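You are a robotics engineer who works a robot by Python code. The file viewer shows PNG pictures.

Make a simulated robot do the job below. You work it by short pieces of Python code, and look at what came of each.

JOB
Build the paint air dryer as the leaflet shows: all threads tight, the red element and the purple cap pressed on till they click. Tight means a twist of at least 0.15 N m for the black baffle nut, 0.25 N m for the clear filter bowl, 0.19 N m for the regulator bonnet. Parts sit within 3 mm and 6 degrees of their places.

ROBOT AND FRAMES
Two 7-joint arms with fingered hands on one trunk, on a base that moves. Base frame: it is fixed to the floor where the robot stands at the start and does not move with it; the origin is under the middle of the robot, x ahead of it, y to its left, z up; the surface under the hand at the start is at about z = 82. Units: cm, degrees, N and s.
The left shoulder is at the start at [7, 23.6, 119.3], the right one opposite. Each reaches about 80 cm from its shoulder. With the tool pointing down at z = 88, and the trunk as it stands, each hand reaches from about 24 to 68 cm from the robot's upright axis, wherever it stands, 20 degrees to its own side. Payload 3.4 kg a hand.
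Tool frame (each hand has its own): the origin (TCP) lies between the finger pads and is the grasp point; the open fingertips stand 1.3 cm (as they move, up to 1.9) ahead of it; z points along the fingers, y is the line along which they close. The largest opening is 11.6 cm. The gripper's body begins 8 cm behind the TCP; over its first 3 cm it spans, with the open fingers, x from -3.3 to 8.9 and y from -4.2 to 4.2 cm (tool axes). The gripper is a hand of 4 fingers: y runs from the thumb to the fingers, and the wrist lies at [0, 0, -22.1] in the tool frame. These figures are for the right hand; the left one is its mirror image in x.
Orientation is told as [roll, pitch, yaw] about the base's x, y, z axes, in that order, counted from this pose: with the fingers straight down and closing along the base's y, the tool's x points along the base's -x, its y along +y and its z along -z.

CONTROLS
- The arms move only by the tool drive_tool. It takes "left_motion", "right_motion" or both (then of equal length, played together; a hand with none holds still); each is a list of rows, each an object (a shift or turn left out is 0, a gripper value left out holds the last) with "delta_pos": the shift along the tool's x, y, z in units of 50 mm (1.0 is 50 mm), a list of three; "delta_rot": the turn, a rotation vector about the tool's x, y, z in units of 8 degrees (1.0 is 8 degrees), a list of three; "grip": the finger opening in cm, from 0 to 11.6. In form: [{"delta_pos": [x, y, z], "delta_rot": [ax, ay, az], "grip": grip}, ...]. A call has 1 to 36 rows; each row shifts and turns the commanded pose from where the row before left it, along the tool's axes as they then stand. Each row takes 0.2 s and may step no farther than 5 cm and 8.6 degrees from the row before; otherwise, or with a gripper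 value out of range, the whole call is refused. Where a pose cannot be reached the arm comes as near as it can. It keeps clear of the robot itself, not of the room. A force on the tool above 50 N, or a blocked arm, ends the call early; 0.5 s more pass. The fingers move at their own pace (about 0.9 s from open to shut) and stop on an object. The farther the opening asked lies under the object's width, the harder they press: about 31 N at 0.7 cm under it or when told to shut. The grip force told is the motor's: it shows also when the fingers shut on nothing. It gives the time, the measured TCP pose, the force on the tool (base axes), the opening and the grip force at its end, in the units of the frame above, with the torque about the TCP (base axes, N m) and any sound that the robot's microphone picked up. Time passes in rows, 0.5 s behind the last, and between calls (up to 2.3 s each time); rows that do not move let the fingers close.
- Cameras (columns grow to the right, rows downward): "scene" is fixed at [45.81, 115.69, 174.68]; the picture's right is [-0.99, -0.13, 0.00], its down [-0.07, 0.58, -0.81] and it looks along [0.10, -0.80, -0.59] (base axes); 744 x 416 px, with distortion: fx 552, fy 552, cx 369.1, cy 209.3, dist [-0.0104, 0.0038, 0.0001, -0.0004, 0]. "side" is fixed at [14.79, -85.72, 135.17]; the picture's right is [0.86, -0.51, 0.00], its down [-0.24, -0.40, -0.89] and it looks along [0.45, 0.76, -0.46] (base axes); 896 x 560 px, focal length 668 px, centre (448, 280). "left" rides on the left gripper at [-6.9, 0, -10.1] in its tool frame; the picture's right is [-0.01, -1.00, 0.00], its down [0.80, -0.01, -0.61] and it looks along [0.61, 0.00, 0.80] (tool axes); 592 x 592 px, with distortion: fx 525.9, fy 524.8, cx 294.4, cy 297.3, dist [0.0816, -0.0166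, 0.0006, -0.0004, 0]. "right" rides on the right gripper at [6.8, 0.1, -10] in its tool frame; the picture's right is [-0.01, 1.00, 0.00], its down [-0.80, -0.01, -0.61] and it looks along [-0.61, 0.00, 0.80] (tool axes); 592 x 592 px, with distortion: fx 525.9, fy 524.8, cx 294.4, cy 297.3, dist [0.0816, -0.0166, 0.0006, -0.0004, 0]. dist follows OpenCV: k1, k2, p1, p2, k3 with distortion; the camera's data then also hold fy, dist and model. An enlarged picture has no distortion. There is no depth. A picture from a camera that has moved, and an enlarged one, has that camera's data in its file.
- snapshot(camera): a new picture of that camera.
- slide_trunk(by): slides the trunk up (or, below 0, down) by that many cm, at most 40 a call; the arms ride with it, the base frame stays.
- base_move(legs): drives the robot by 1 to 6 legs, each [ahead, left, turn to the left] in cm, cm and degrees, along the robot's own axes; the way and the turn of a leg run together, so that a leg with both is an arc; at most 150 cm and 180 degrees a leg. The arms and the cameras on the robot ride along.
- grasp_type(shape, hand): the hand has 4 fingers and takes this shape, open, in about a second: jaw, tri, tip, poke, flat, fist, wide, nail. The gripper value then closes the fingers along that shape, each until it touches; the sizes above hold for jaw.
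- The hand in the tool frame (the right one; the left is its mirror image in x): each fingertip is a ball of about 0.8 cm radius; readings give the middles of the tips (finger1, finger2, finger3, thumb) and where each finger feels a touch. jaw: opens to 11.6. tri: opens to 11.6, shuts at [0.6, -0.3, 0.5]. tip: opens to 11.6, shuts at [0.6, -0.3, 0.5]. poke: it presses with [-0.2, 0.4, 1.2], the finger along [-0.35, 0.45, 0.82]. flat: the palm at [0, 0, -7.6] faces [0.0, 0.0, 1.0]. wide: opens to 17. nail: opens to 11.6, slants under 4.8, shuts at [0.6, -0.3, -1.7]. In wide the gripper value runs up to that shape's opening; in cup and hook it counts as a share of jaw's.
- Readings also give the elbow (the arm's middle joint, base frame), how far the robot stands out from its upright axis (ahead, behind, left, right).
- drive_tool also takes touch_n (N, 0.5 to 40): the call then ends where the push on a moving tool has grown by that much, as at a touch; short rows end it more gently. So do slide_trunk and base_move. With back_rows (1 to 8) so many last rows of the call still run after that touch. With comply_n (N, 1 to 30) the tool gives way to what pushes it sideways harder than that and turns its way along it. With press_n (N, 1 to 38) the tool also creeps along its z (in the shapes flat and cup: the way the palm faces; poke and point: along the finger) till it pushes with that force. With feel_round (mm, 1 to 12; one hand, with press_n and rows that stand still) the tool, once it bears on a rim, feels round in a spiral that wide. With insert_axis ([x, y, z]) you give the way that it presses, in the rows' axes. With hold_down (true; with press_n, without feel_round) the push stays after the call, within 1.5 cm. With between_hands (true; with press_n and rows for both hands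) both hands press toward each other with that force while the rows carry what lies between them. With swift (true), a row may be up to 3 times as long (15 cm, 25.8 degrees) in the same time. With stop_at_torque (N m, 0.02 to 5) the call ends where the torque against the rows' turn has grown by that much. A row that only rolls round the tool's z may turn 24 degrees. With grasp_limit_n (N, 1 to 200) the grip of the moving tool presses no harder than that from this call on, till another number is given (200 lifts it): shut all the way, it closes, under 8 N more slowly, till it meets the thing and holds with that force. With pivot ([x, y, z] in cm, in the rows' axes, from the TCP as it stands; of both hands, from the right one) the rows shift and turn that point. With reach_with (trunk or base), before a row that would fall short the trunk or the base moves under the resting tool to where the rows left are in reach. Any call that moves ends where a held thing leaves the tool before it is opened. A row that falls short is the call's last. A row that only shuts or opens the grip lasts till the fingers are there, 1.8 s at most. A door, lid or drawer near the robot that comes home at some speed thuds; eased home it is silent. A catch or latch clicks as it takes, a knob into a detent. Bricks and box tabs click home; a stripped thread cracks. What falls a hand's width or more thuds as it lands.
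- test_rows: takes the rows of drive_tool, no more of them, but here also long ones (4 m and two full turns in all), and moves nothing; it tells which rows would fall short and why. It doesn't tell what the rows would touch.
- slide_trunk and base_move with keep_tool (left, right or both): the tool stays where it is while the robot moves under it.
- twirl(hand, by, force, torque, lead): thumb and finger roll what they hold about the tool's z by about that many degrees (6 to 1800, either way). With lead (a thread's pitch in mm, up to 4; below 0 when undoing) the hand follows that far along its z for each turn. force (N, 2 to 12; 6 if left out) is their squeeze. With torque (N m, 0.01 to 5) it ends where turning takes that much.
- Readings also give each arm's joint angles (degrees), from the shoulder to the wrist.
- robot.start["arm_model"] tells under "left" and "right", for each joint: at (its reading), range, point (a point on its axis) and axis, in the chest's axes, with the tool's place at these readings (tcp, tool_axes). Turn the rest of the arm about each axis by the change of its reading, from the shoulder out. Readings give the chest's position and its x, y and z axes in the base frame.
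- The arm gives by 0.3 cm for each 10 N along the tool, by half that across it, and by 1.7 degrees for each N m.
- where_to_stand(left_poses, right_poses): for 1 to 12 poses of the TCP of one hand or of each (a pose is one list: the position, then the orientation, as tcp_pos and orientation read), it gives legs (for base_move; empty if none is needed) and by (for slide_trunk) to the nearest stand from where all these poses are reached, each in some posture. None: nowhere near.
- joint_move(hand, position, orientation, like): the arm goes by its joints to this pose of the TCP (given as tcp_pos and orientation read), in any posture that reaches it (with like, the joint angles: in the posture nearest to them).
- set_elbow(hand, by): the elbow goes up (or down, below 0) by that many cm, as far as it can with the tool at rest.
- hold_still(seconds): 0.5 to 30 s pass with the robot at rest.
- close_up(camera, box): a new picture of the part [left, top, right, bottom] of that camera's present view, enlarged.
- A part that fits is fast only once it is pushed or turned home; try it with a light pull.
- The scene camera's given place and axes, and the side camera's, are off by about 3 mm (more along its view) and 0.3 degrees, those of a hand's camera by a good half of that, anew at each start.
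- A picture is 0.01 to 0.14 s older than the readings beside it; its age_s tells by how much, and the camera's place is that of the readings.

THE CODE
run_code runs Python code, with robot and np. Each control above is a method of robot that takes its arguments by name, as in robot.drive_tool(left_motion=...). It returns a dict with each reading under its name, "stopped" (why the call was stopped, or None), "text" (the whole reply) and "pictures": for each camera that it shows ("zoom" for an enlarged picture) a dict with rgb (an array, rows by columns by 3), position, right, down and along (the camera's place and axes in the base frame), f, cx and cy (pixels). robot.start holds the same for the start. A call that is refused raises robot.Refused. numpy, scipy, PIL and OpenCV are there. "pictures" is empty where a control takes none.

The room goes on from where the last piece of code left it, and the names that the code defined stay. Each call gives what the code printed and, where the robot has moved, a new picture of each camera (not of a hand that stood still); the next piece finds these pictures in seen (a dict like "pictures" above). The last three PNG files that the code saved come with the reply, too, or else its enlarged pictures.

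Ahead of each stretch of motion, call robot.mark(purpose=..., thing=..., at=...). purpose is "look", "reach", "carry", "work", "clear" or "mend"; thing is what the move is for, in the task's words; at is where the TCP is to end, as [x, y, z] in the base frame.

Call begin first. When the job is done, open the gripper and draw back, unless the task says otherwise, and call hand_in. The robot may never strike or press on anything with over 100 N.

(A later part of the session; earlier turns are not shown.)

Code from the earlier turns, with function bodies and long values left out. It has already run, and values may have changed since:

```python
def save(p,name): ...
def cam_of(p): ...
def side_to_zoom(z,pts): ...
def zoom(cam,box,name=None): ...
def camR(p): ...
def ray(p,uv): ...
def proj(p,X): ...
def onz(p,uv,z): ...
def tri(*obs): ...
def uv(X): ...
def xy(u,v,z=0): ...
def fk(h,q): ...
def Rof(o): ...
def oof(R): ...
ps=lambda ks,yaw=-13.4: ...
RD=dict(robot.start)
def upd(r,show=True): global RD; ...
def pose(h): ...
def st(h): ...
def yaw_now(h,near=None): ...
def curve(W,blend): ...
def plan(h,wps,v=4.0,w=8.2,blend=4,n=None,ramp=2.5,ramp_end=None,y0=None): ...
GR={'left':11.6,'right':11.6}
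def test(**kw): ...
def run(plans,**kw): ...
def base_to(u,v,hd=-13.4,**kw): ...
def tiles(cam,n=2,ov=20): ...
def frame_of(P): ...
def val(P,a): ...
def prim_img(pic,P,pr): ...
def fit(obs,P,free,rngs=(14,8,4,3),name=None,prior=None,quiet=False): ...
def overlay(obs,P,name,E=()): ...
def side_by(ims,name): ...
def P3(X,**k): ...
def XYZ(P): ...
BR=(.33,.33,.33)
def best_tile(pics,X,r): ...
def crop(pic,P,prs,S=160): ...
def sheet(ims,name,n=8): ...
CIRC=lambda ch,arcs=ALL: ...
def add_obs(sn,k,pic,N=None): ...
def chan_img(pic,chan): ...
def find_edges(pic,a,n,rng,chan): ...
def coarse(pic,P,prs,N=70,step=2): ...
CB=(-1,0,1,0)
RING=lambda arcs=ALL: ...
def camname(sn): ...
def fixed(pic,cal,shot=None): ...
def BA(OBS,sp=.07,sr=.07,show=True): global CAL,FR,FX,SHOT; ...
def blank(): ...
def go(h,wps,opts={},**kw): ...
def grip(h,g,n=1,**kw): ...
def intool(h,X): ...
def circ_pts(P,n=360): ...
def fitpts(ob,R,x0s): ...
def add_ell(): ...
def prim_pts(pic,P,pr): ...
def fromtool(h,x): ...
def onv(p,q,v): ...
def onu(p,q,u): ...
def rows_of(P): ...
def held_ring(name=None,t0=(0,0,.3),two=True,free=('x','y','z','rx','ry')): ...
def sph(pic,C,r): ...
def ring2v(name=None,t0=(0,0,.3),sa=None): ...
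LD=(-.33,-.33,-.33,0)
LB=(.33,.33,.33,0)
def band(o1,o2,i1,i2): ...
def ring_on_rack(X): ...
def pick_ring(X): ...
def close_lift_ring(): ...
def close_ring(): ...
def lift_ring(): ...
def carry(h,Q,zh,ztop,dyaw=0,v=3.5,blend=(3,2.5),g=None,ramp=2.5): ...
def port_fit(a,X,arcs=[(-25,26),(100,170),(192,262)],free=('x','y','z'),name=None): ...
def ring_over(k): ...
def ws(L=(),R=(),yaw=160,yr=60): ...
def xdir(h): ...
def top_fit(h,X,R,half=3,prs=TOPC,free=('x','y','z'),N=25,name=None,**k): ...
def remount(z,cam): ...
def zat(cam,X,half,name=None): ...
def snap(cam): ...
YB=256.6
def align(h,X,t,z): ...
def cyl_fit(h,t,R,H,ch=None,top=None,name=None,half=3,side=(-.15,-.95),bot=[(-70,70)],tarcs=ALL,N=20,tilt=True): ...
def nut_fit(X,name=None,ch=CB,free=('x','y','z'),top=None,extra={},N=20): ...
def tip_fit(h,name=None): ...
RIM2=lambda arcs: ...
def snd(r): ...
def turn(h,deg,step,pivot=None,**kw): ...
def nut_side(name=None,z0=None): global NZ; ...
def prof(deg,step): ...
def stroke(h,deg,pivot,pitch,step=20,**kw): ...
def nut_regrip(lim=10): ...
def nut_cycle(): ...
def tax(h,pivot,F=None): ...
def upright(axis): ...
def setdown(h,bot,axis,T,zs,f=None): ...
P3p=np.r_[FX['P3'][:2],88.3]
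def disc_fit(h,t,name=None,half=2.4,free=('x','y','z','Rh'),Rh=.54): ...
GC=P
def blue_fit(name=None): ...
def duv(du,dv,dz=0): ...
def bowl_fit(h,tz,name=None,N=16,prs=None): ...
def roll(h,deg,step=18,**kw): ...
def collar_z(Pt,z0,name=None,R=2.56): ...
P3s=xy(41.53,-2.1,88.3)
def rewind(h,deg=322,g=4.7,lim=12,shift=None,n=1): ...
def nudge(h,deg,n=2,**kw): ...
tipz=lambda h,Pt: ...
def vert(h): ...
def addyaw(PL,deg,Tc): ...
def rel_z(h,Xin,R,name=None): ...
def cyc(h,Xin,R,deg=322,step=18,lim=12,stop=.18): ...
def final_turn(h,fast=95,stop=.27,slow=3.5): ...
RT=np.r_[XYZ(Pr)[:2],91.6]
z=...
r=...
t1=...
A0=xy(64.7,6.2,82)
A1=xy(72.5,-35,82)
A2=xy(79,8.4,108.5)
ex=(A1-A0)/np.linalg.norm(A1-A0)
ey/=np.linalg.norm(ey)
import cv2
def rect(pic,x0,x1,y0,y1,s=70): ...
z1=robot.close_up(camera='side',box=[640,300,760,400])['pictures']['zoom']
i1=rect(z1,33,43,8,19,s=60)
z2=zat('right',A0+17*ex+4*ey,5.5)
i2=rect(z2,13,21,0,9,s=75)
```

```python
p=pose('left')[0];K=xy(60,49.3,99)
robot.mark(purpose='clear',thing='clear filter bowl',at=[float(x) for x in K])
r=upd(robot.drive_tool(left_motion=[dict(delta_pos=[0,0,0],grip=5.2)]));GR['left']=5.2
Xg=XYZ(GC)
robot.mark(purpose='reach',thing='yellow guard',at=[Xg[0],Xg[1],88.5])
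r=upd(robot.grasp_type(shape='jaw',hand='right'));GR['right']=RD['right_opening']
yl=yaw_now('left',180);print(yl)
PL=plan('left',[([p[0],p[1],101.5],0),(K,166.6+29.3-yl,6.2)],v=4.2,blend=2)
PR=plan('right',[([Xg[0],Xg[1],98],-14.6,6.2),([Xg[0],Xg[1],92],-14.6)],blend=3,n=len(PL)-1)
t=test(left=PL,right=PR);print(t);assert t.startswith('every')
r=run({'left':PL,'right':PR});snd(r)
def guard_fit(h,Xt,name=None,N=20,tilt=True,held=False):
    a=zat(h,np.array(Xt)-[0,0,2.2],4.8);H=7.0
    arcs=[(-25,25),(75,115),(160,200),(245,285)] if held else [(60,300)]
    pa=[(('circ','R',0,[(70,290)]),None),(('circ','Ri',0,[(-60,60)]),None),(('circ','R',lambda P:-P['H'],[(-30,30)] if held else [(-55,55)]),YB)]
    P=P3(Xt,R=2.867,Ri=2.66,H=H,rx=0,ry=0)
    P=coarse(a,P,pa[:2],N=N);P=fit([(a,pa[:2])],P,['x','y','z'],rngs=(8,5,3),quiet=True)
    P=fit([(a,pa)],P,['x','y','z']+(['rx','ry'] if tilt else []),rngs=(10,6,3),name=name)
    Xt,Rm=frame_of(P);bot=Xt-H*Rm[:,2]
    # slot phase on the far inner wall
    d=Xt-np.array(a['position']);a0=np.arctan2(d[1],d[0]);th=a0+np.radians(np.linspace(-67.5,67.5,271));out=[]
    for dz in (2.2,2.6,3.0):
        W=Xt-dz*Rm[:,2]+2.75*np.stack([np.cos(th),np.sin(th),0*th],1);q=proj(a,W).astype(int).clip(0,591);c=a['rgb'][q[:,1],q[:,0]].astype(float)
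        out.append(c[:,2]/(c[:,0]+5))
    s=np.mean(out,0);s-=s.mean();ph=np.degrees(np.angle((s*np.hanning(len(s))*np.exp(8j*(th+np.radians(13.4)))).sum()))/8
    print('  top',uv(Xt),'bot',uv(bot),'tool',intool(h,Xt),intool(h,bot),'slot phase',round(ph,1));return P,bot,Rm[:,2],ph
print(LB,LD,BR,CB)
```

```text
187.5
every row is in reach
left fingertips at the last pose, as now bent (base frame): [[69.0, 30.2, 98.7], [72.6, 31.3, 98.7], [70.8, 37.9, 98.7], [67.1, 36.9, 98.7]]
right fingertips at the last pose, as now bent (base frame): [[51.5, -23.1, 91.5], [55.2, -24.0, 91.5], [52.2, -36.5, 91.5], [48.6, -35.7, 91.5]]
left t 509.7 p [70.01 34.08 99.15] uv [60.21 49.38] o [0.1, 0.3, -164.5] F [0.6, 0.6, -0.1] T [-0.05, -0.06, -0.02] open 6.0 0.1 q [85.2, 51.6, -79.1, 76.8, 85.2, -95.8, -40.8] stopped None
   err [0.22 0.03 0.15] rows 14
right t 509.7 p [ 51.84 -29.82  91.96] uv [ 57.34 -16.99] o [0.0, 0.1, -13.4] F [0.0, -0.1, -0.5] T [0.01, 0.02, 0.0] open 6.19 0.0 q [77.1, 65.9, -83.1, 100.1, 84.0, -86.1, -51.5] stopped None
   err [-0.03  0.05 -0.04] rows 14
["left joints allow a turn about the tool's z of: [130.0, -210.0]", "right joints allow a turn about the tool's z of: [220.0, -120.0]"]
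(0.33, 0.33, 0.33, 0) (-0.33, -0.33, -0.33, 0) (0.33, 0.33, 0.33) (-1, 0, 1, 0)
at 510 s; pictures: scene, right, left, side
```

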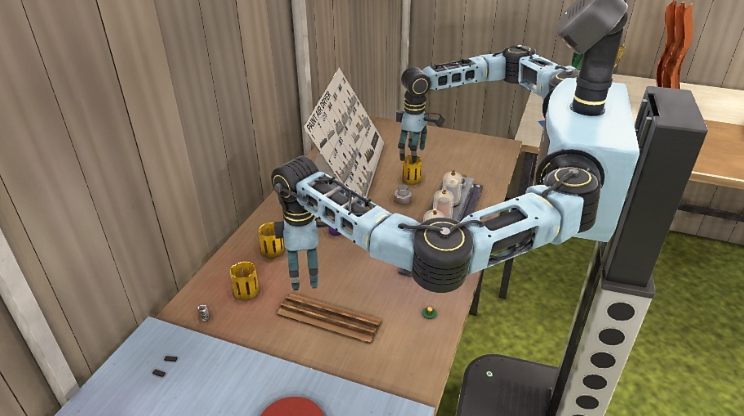

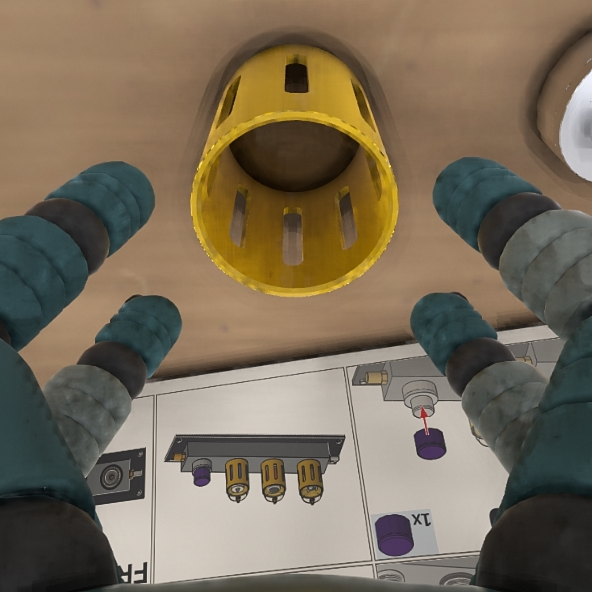

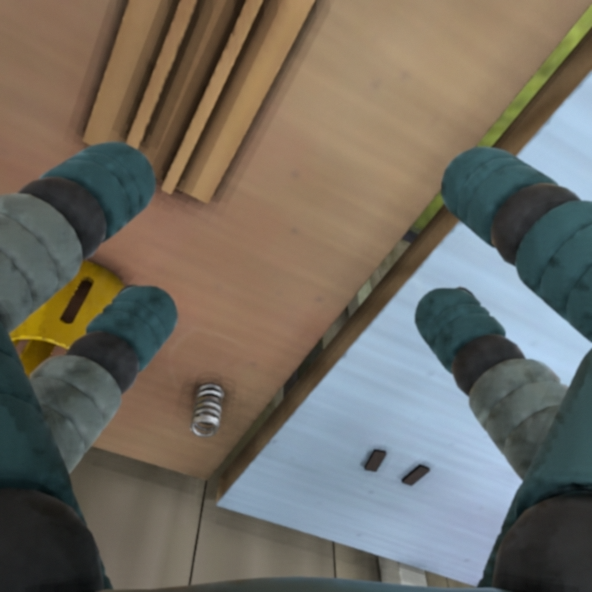

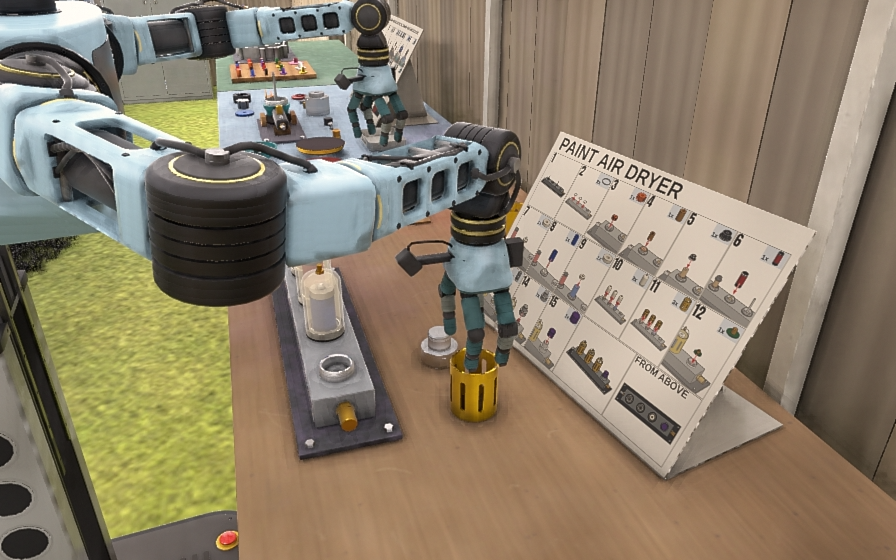

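```python
YB=(1,0,-1,0)
P,bot,ax,ph=guard_fit('right',Xg,'z0.png');Xg=XYZ(P)
def take_guard(h,Xg):
    r=go(h,[([Xg[0],Xg[1],91],0),([Xg[0],Xg[1],88.6],0,5.8)],v=1.5,blend=.5,ramp=1.5,ramp_end=2)
    P,bot,ax,ph=guard_fit(h,Xg,N=12,tilt=False);t=intool(h,XYZ(P));assert np.abs(t[:2]).max()<.5
    r=upd(robot.drive_tool(**{h+'_motion':[dict(delta_pos=[float(t[0]/5),float(t[1]/5),0],grip=5.1),dict(delta_pos=[0,0,0],grip=0)]+[dict(delta_pos=[0,0,0])]*2},grasp_limit_n=9));GR[h]=0
    st(h);print(RD[h+'_fingertips'],r.get(h+'_touch'))
    return guard_fit(h,fromtool(h,[0,0,pose(h)[0][2]-89.07]),'z1.png',N=12,held=True)
P,bot,ax,ph=take_guard('right',Xg);TG=intool('right',XYZ(P))
```

```text
{'x': 51.905, 'y': -29.846, 'z': 88.949, 'R': 2.867, 'Ri': 2.66, 'H': 7.0, 'rx': 0.104, 'ry': 0.201} n 112 med 0.48 in1.5 0.92
  top [ 57.41 -17.    88.95] bot [ 57.38 -17.    81.95] tool [-0.07 -0.01  3.01] [-0.06 -0.   10.01] slot phase -2.1
right t 511.0 p [ 52.   -29.98  88.68] uv [ 57.53 -17.11] o [0.0, 0.2, -13.4] F [0.0, 0.4, -1.1] T [0.01, -0.04, 0.0] open 5.76 0.1 q [73.7, 64.7, -84.3, 98.2, 81.8, -82.0, -51.8] stopped None
   err [ 0.09 -0.13  0.08] rows 4
{'x': 51.939, 'y': -29.967, 'z': 88.934, 'R': 2.867, 'Ri': 2.66, 'H': 7.0, 'rx': 0.0, 'ry': 0.0} n 110 med 0.46 in1.5 0.9
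  top [ 57.47 -17.11  88.93] bot [ 57.47 -17.11  81.93] tool [ 0.06 -0.   -0.25] [ 0.04 -0.    6.75] slot phase -1.7
right t 512.5 p [ 51.92 -29.91  88.82] uv [ 57.44 -17.06] o [0.0, 0.1, -13.4] F [0.1, 0.1, 0.5] T [-0.01, 0.0, 0.0] open 4.31 9.0 q [73.7, 65.0, -84.3, 98.5, 81.8, -81.9, -51.8] stopped None
[[1.9, 2.92, 0.48], [-1.93, 2.84, 0.43], [-1.87, -2.88, 0.46], [1.95, -3.01, 0.38]] [[1.5, 2.46, 0.53], [-1.48, 2.43, 0.49], [-1.49, -2.38, 0.43], [1.61, -2.53, 0.44]]
{'x': 51.892, 'y': -29.936, 'z': 89.101, 'R': 2.867, 'Ri': 2.66, 'H': 7.0, 'rx': 0.096, 'ry': -0.171} n 99 med 0.32 in1.5 0.89
  top [ 57.42 -17.1   89.1 ] bot [ 57.43 -17.08  82.1 ] tool [ 0.02 -0.03 -0.28] [-0.01 -0.02  6.72] slot phase -2.3
at 513 s; pictures: scene, right, side, z0.png, z1.png
```

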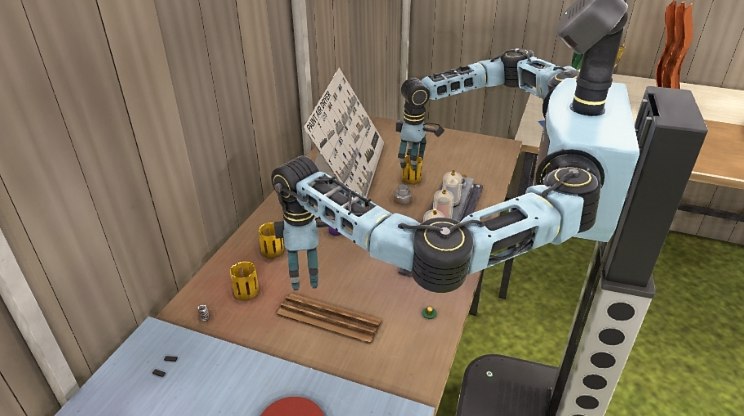

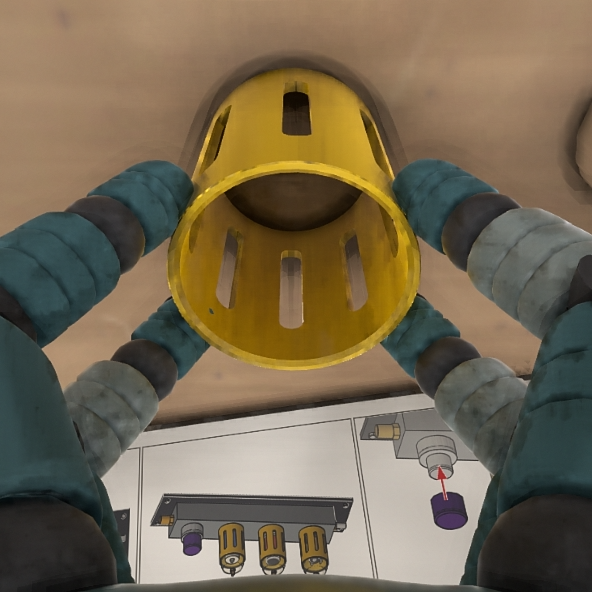

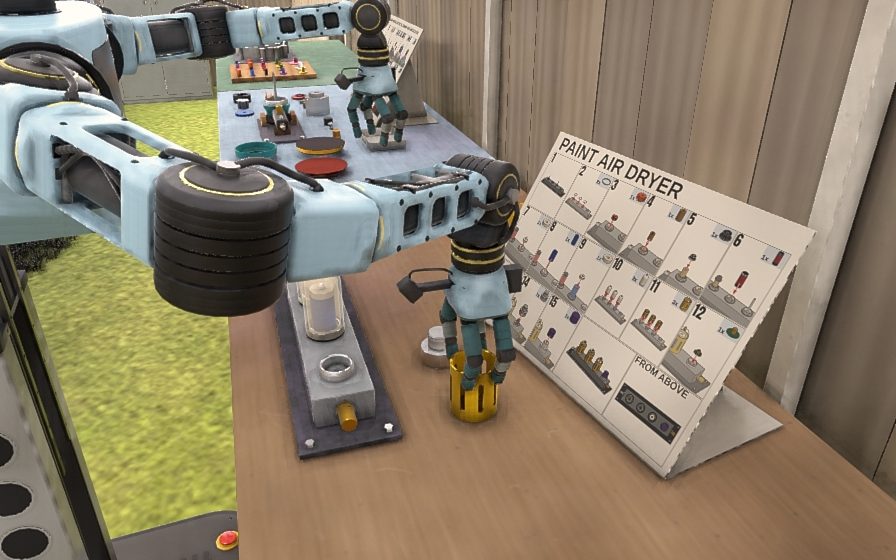

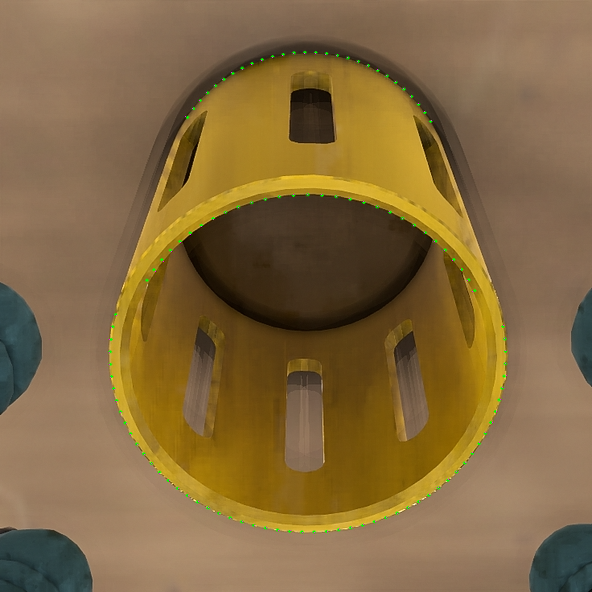

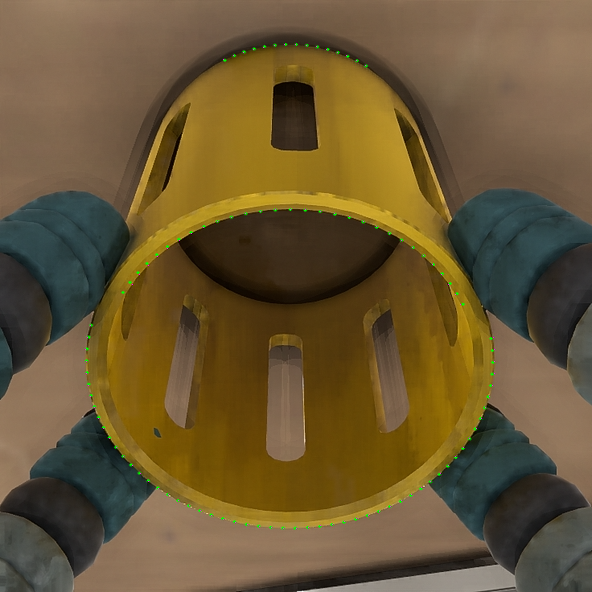

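```python
T=xy(41.5,-2.1,102.7)
robot.mark(purpose='carry',thing='yellow guard',at=[T[0],T[1],93.8])
r=carry('right',T,102.7,105.2,dyaw=2.2,v=3.8,blend=(7,1.8),ramp=3);snd(r)
def guard_over(h,Pt,name='z0.png'):
    P,bot,ax,ph=guard_fit(h,fromtool(h,TG),name,N=10,held=True)
    a=zat(h,np.r_[Pt[:2],88.0],3.6);prs=[(('circ','R',0,[(-55,55)]),LB)]
    Pc=fit([(a,prs)],coarse(a,P3(np.r_[Pt[:2],87.41],R=2.56),prs,N=12),['x','y'],rngs=(8,5,3),name='z1.png');print('  collar',uv(XYZ(Pc)))
    return bot,ax,XYZ(Pc),ph
bot,ax,Cc,ph=guard_over('right',P3s)
b=zat('side',P3p+[0,0,8],7);save(b,'z2.png')
```

```text
right t 515.8 p [ 39.84 -11.47 102.49] uv [41.41 -1.92] o [-0.3, -0.1, -11.4] F [0.7, 0.6, -0.7] T [0.01, 0.0, 0.02] open 4.26 9.6 q [90.2, 58.2, -77.6, 136.4, 99.0, -98.7, -8.9] stopped None
   err [-0.04  0.19 -0.21] rows 13
["right joints allow a turn about the tool's z of: [180.0, -160.0]"]
{'x': 39.815, 'y': -11.481, 'z': 102.764, 'R': 2.867, 'Ri': 2.66, 'H': 7.0, 'rx': -0.633, 'ry': -0.507} n 99 med 0.28 in1.5 0.91
  top [ 41.39  -1.94 102.76] bot [41.47 -2.   95.76] tool [ 0.02 -0.02 -0.27] [-0.04 -0.04  6.73] slot phase -0.1
{'x': 39.924, 'y': -11.604, 'z': 87.41, 'R': 2.56} n 28 med 0.24 in1.5 1.0
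  collar [41.53 -2.04 87.41]
at 516 s; pictures: scene, right, side, z0.png, z1.png, z2.png
```

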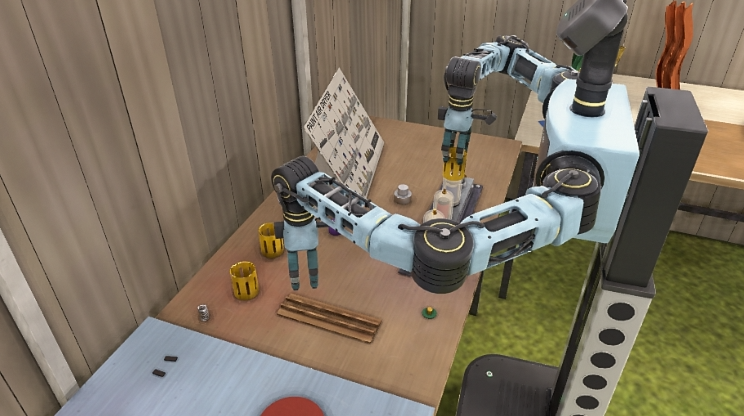

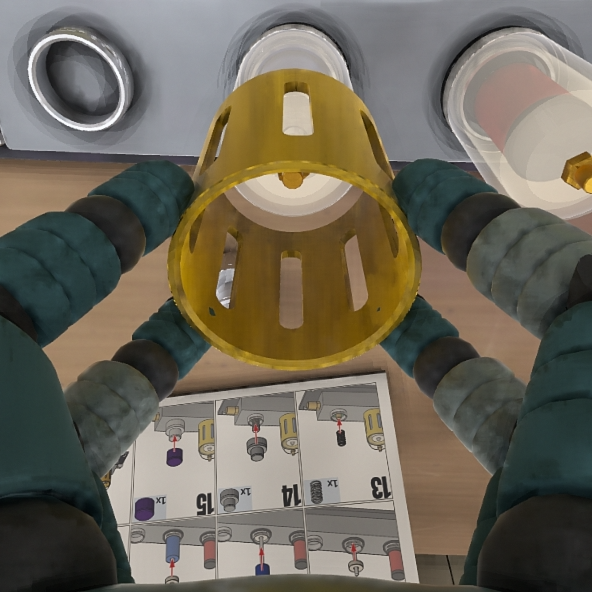

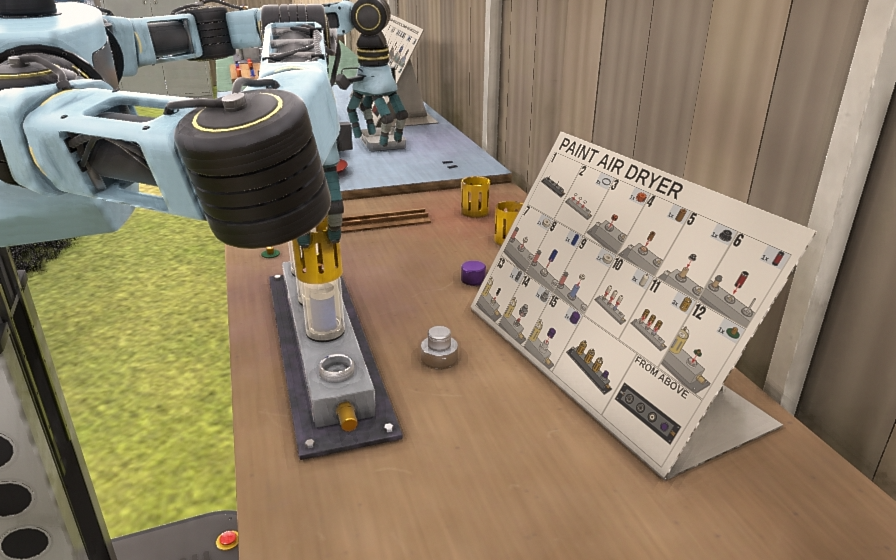

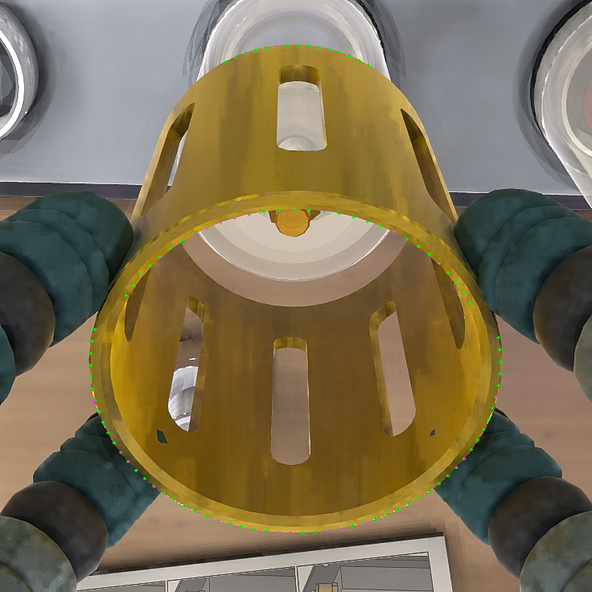

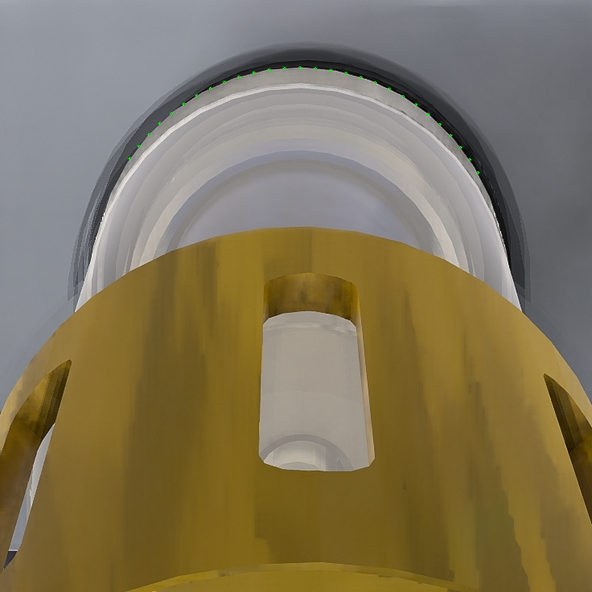

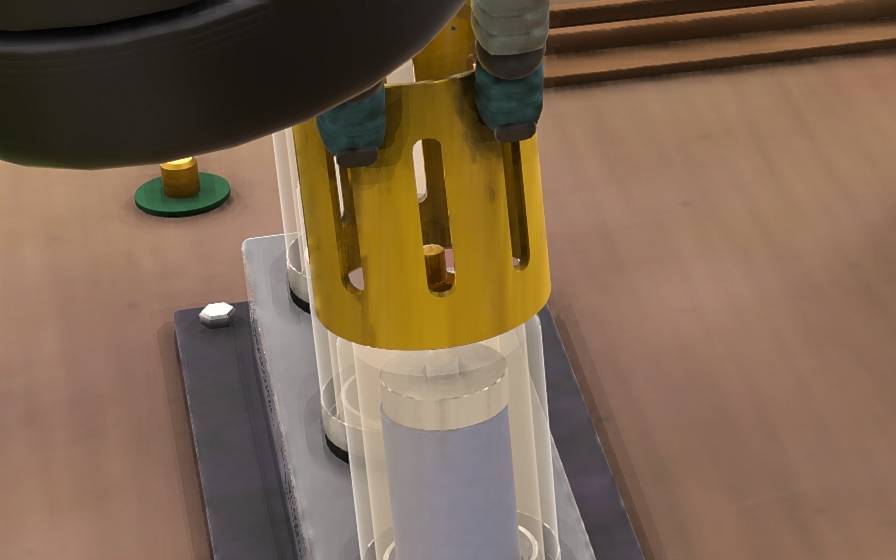

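```python
ZS=[95.5,95.1,94.7,94.2,93.5,92.6,91.6,90.6,89.7,88.9,88.3,87.9,87.6,87.35,87.15,87.0,86.85]
PL=setdown('right',bot,ax,Cc,ZS)
r=run({'right':PL},touch_n=4);snd(r);print('bottom',uv(fromtool('right',TG+[0,0,7])))
b=zat('side',P3p+[0,0,3],6);save(b,'z0.png')
```

```text
right t 520.8 p [ 39.94 -11.55  93.53] uv [41.53 -1.98] o [0.5, 0.3, -11.4] F [-1.0, 0.5, 3.4] T [-0.07, 0.04, -0.01] open 4.32 8.3 q [78.8, 59.7, -86.1, 136.6, 82.3, -89.7, -10.9] stopped None
   err [-0.01  0.04 -0.05] rows 17
["right joints allow a turn about the tool's z of: [180.0, -160.0]"]
bottom [41.47 -1.95 86.81]
at 521 s; pictures: scene, right, side, z0.png
```

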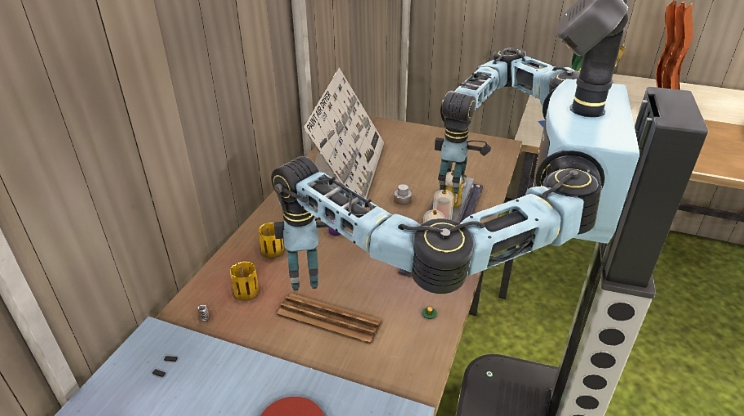

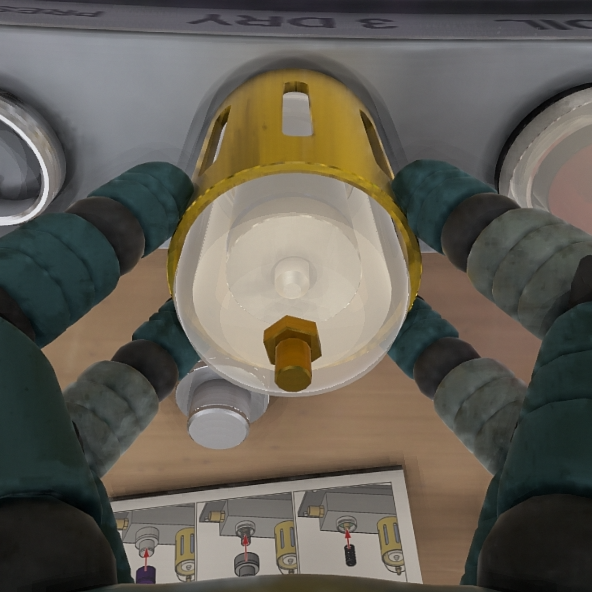

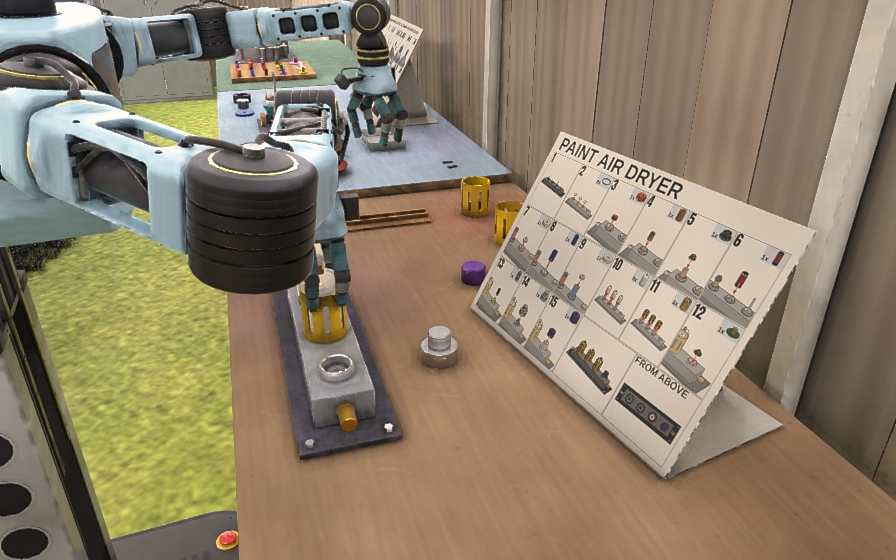

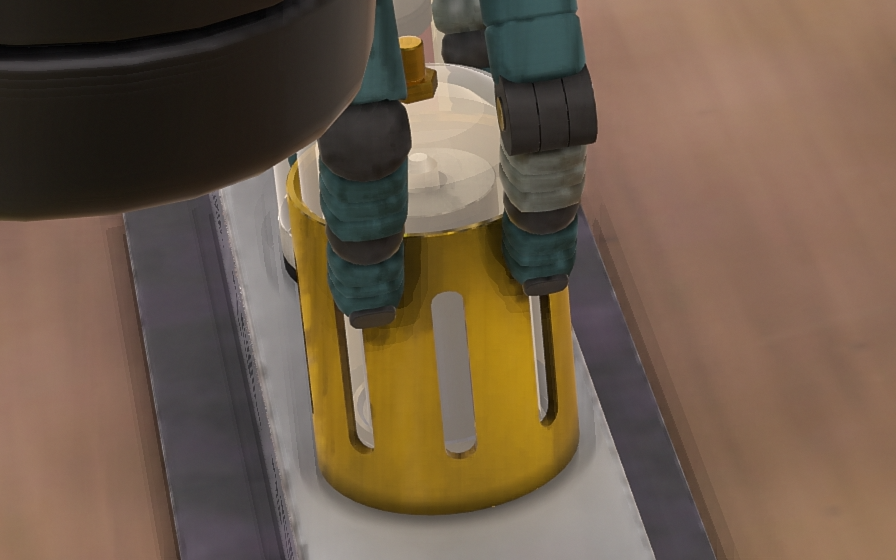

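```python
Xd=xy(36.3,36.1,82.9);b=zat('side',Xd,2.5);c=zat('scene',Xd,2.5);side_by([b['rgb'],c['rgb']],'z0.png')
```

```text
at 521 s; pictures: z0.png
```

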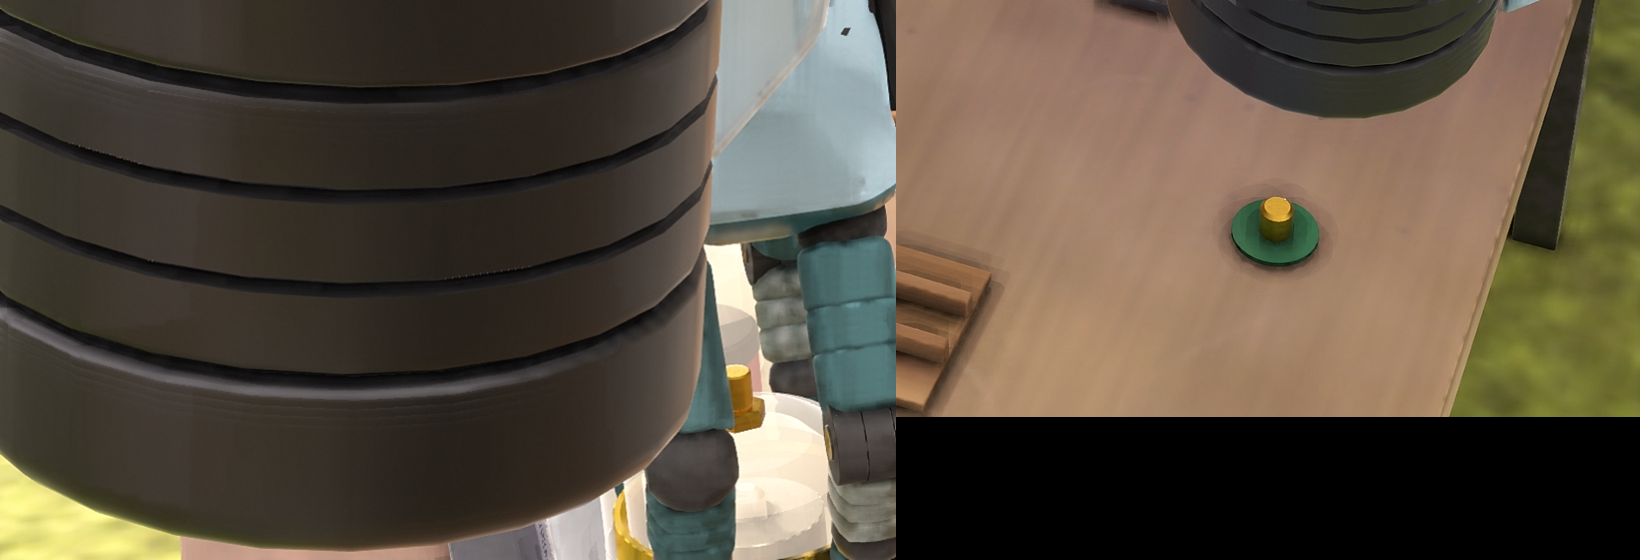

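```python
Xd=onz(c,[1275.5-896,231.5],82.3);print(uv(Xd),uv(onv(c,[1276.5-896,206],uv(Xd)[1])),np.linalg.norm(onz(c,[336,230],82.3)-onz(c,[423,233],82.3))/2)
p=pose('right')[0]
robot.mark(purpose='clear',thing='yellow guard',at=[p[0],p[1],101])
r=upd(robot.drive_tool(right_motion=[dict(delta_pos=[0,0,0],grip=5.6)]));GR['right']=5.6
dy=76.6-yaw_now('right',0);Rr=Rof([0,0,76.6]);T=Xd-Rr@np.array([1.87,0,0]);print(uv(T))
robot.mark(purpose='reach',thing='green diaphragm',at=[T[0],T[1],83.7])
PR=plan('right',[([p[0],p[1],101.5],0),(xy(38,28,101.5),dy*.85,3.0),([T[0],T[1],97],dy),([T[0],T[1],86.2],dy,2.6)],v=4,blend=[2,4,4])
t=test(right=PR);print(t,len(PR))
PT=plan('right',[([p[0],p[1],101.5],0),([T[0],T[1],97],dy),([T[0],T[1],83.5],dy,2.6)],v=4);print(test(right=PT))
```

```text
[36.52 36.03 82.3 ] [36.56 36.03 83.67] 1.661525898599415
[36.52 37.9  82.3 ]
right hand would fall short: row 15, 16, 18, 19 (row 15: joint 2 at its end (1 is at the shoulder); short by 2.8 cm and 3.0 degrees; no clear posture reaches the last pose from here; it does with the base 7.1 cm ahead and 7.1 to the left; it does with the tool turned by [15.0, -3.0, 0.0] degrees about the base axes; with reach_with the robot looks for a place from which the rows are in reach)
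right fingertips at the last pose, as now bent (base frame): [[40.2, 27.6, 85.7], [41.1, 31.2, 85.7], [48.1, 29.6, 85.7], [47.2, 25.9, 85.7]] 20
right hand would fall short: row 13, 14, 15, 16, 17, 18 (row 13: joint 2 at its end (1 is at the shoulder); short by 0.8 cm and 2.0 degrees; no clear posture reaches the last pose from here; it does with the base 7.1 cm ahead and 7.1 to the left; it does with the tool turned by [15.0, -3.0, 0.0] degrees about the base axes; with reach_with the robot looks for a place from which the rows are in reach)
right fingertips at the last pose, as now bent (base frame): [[40.2, 27.5, 83.0], [41.1, 31.2, 83.0], [48.1, 29.6, 83.0], [47.2, 25.9, 83.0]]
at 522 s; pictures: scene, right, side
```

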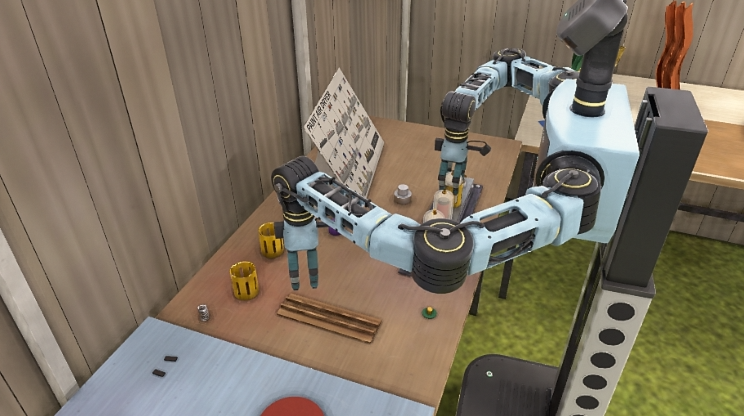

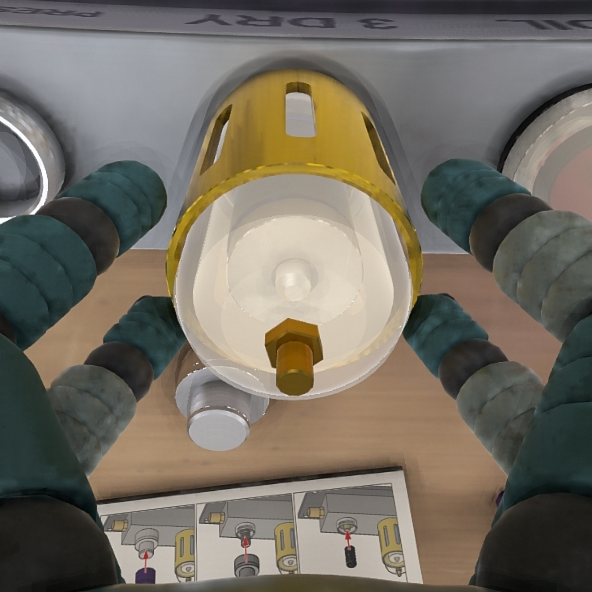

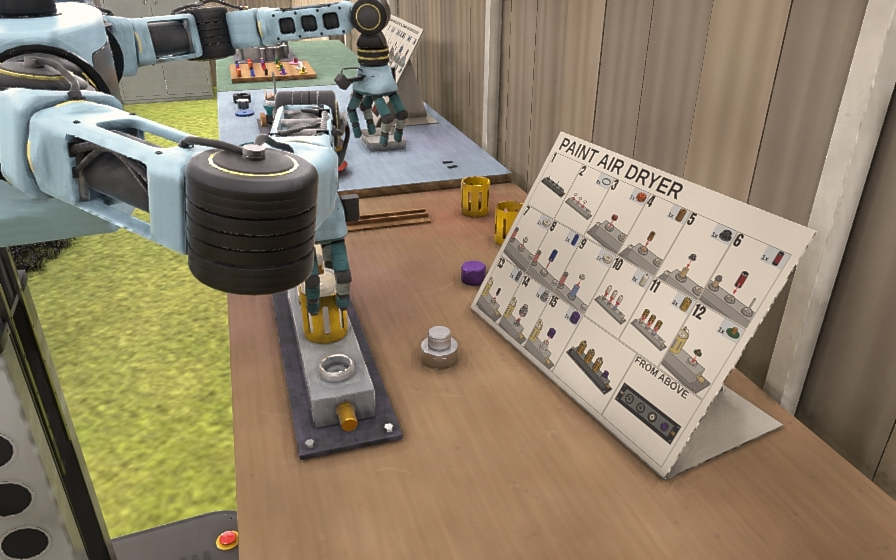

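```python
p=pose('right')[0]
robot.mark(purpose='clear',thing='yellow guard',at=[p[0],p[1],101.5])
r=go('right',[([p[0],p[1],101.5],0)],v=3);snd(r)
robot.mark(purpose='reach',thing='green diaphragm',at=[T[0],T[1],83.7])
r=base_to(12,19.5,-3.4);st('right');st('left')
dy=76.6-yaw_now('right',0);p=pose('right')[0]
PR=plan('right',[(xy(38,30,101),dy*.9,3.0),([T[0],T[1],97],dy),([T[0],T[1],86.4],dy,2.6)],v=4,blend=[4,4])
t=test(right=PR);print(t,len(PR))
PT=plan('right',[(xy(38,30,101),dy*.9,3.0),([T[0],T[1],97],dy),([T[0],T[1],83.5],dy,2.6)],v=4);print(test(right=PT))
```

```text
right t 523.5 p [ 39.91 -11.48 101.4 ] uv [41.48 -1.92] o [0.1, 0.1, -11.4] F [-0.4, 0.3, 0.2] T [-0.01, -0.01, 0.04] open 5.58 0.1 q [89.6, 58.7, -78.8, 136.5, 97.8, -97.5, -9.4] stopped None
   err [-0.11  0.25 -0.1 ] rows 6
["right joints allow a turn about the tool's z of: [180.0, -160.0]"]
base [16.1, 16.47, -3.3] [11.84 19.75] None
right t 525.6 p [ 48.13  -2.16 101.54] uv [47.32  9.05] o [-0.4, 0.4, -5.8] F [0.3, 0.3, -0.7] T [0.01, 0.0, 0.01] open 5.58 0.1 q [89.7, 58.4, -78.9, 136.2, 98.0, -97.9, -9.3] stopped None
left t 525.6 p [73.6  46.24 99.08] uv [60.88 62.04] o [0.2, 0.3, -158.9] F [0.6, 0.7, -0.4] T [0.01, -0.01, -0.02] open 6.0 0.1 q [85.6, 51.5, -79.0, 76.8, 85.4, -96.3, -40.8] stopped None
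every row is in reach
right fingertips at the last pose, as now bent (base frame): [[40.3, 27.3, 86.1], [41.2, 31.0, 86.1], [48.2, 29.3, 86.1], [47.3, 25.6, 86.1]] 17
every row is in reach
right fingertips at the last pose, as now bent (base frame): [[40.3, 27.3, 83.2], [41.2, 31.0, 83.2], [48.2, 29.4, 83.2], [47.3, 25.7, 83.2]]
at 526 s; pictures: scene, right, left, side
```

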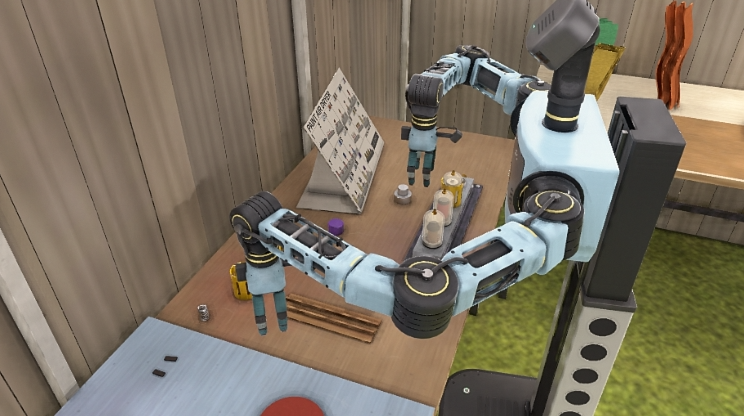

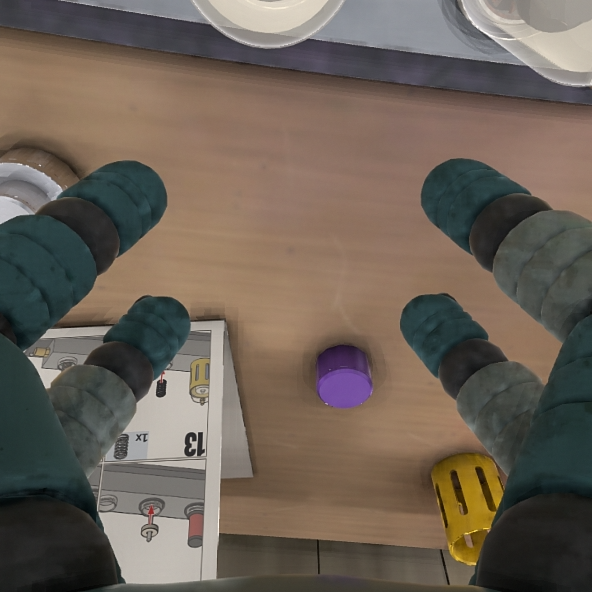

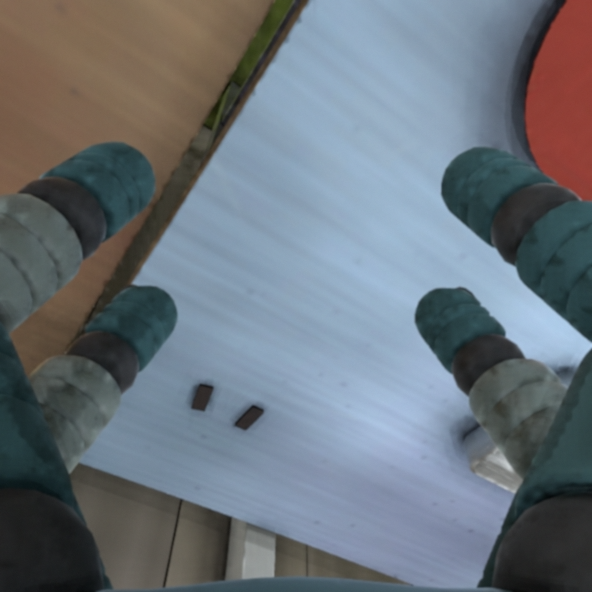

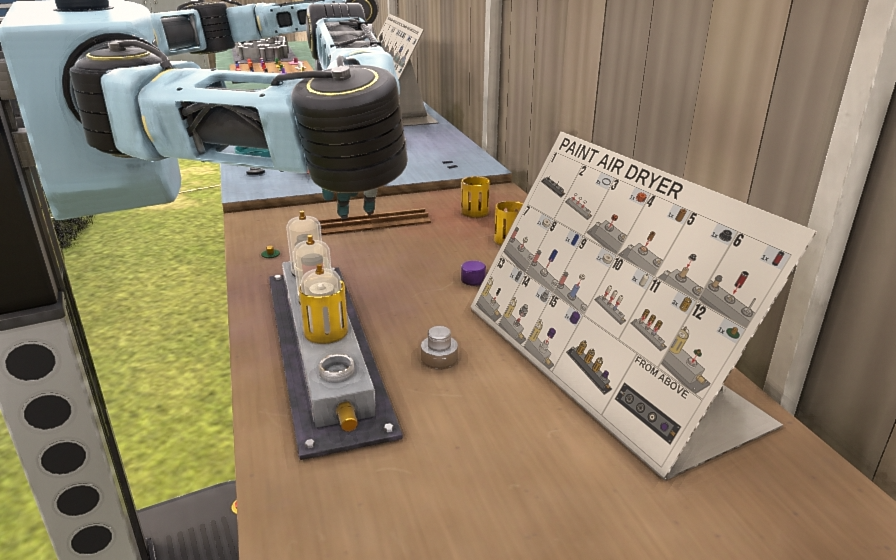

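```python
Xp=xy(68.6,15.2,84.8);a=zat('right',Xp-[0,0,1.3],3);b=zat('side',Xp-[0,0,1.3],3)
pa=[(('circ','R',0,[(95,265)]),None),(('circ','R',lambda P:-P['H'],[(-70,70)]),(0,-1,1,0)),(('side','R',-.4,-2.3,(1,-1)),(0,-1,1,0))]
pb=[(('circ','R',0,[(110,250)]),(0,-1,1,0)),(('circ','R',lambda P:-P['H'],[(-80,30)]),(0,-1,1,0)),(('side','R',-.4,-2.3,(1,-1)),(0,-1,1,0))]
P=coarse(a,P3(Xp,R=1.9,H=2.7),pa,N=40);P=fit([(a,pa),(b,pb)],P,['x','y','z','R','H'],rngs=(16,10,5,3),name='z0.png');print(uv(XYZ(P)));CAP=P
bd=zat('side',Xd+[0,0,.6],2.5)
r=run({'right':PR});snd(r);print('elbow',uv(RD['right_elbow']))
a=zat('right',Xd+[0,0,.5],2.4);side_by([a['rgb'],bd['rgb']],'z1.png')
```

```text
{'x': 70.198, 'y': -1.025, 'z': 84.715, 'R': 2.082, 'H': 2.53} n 170 med 0.49 in1.5 0.83
[68.52 15.27 84.71]
right t 529.6 p [44.17 28.49 86.57] uv [36.37 37.95] o [0.0, -0.2, 76.5] F [-0.4, 0.1, 0.3] T [0.02, 0.02, 0.04] open 2.59 0.0 q [78.1, -10.2, -100.6, 94.9, 77.1, -82.5, -62.9] stopped None
   err [-0.14  0.08  0.17] rows 16
["right joints allow a turn about the tool's z of: [250.0, -110.0]"]
elbow [ 47.06   9.66 113.35]
at 530 s; pictures: scene, right, side, z0.png, z1.png
```

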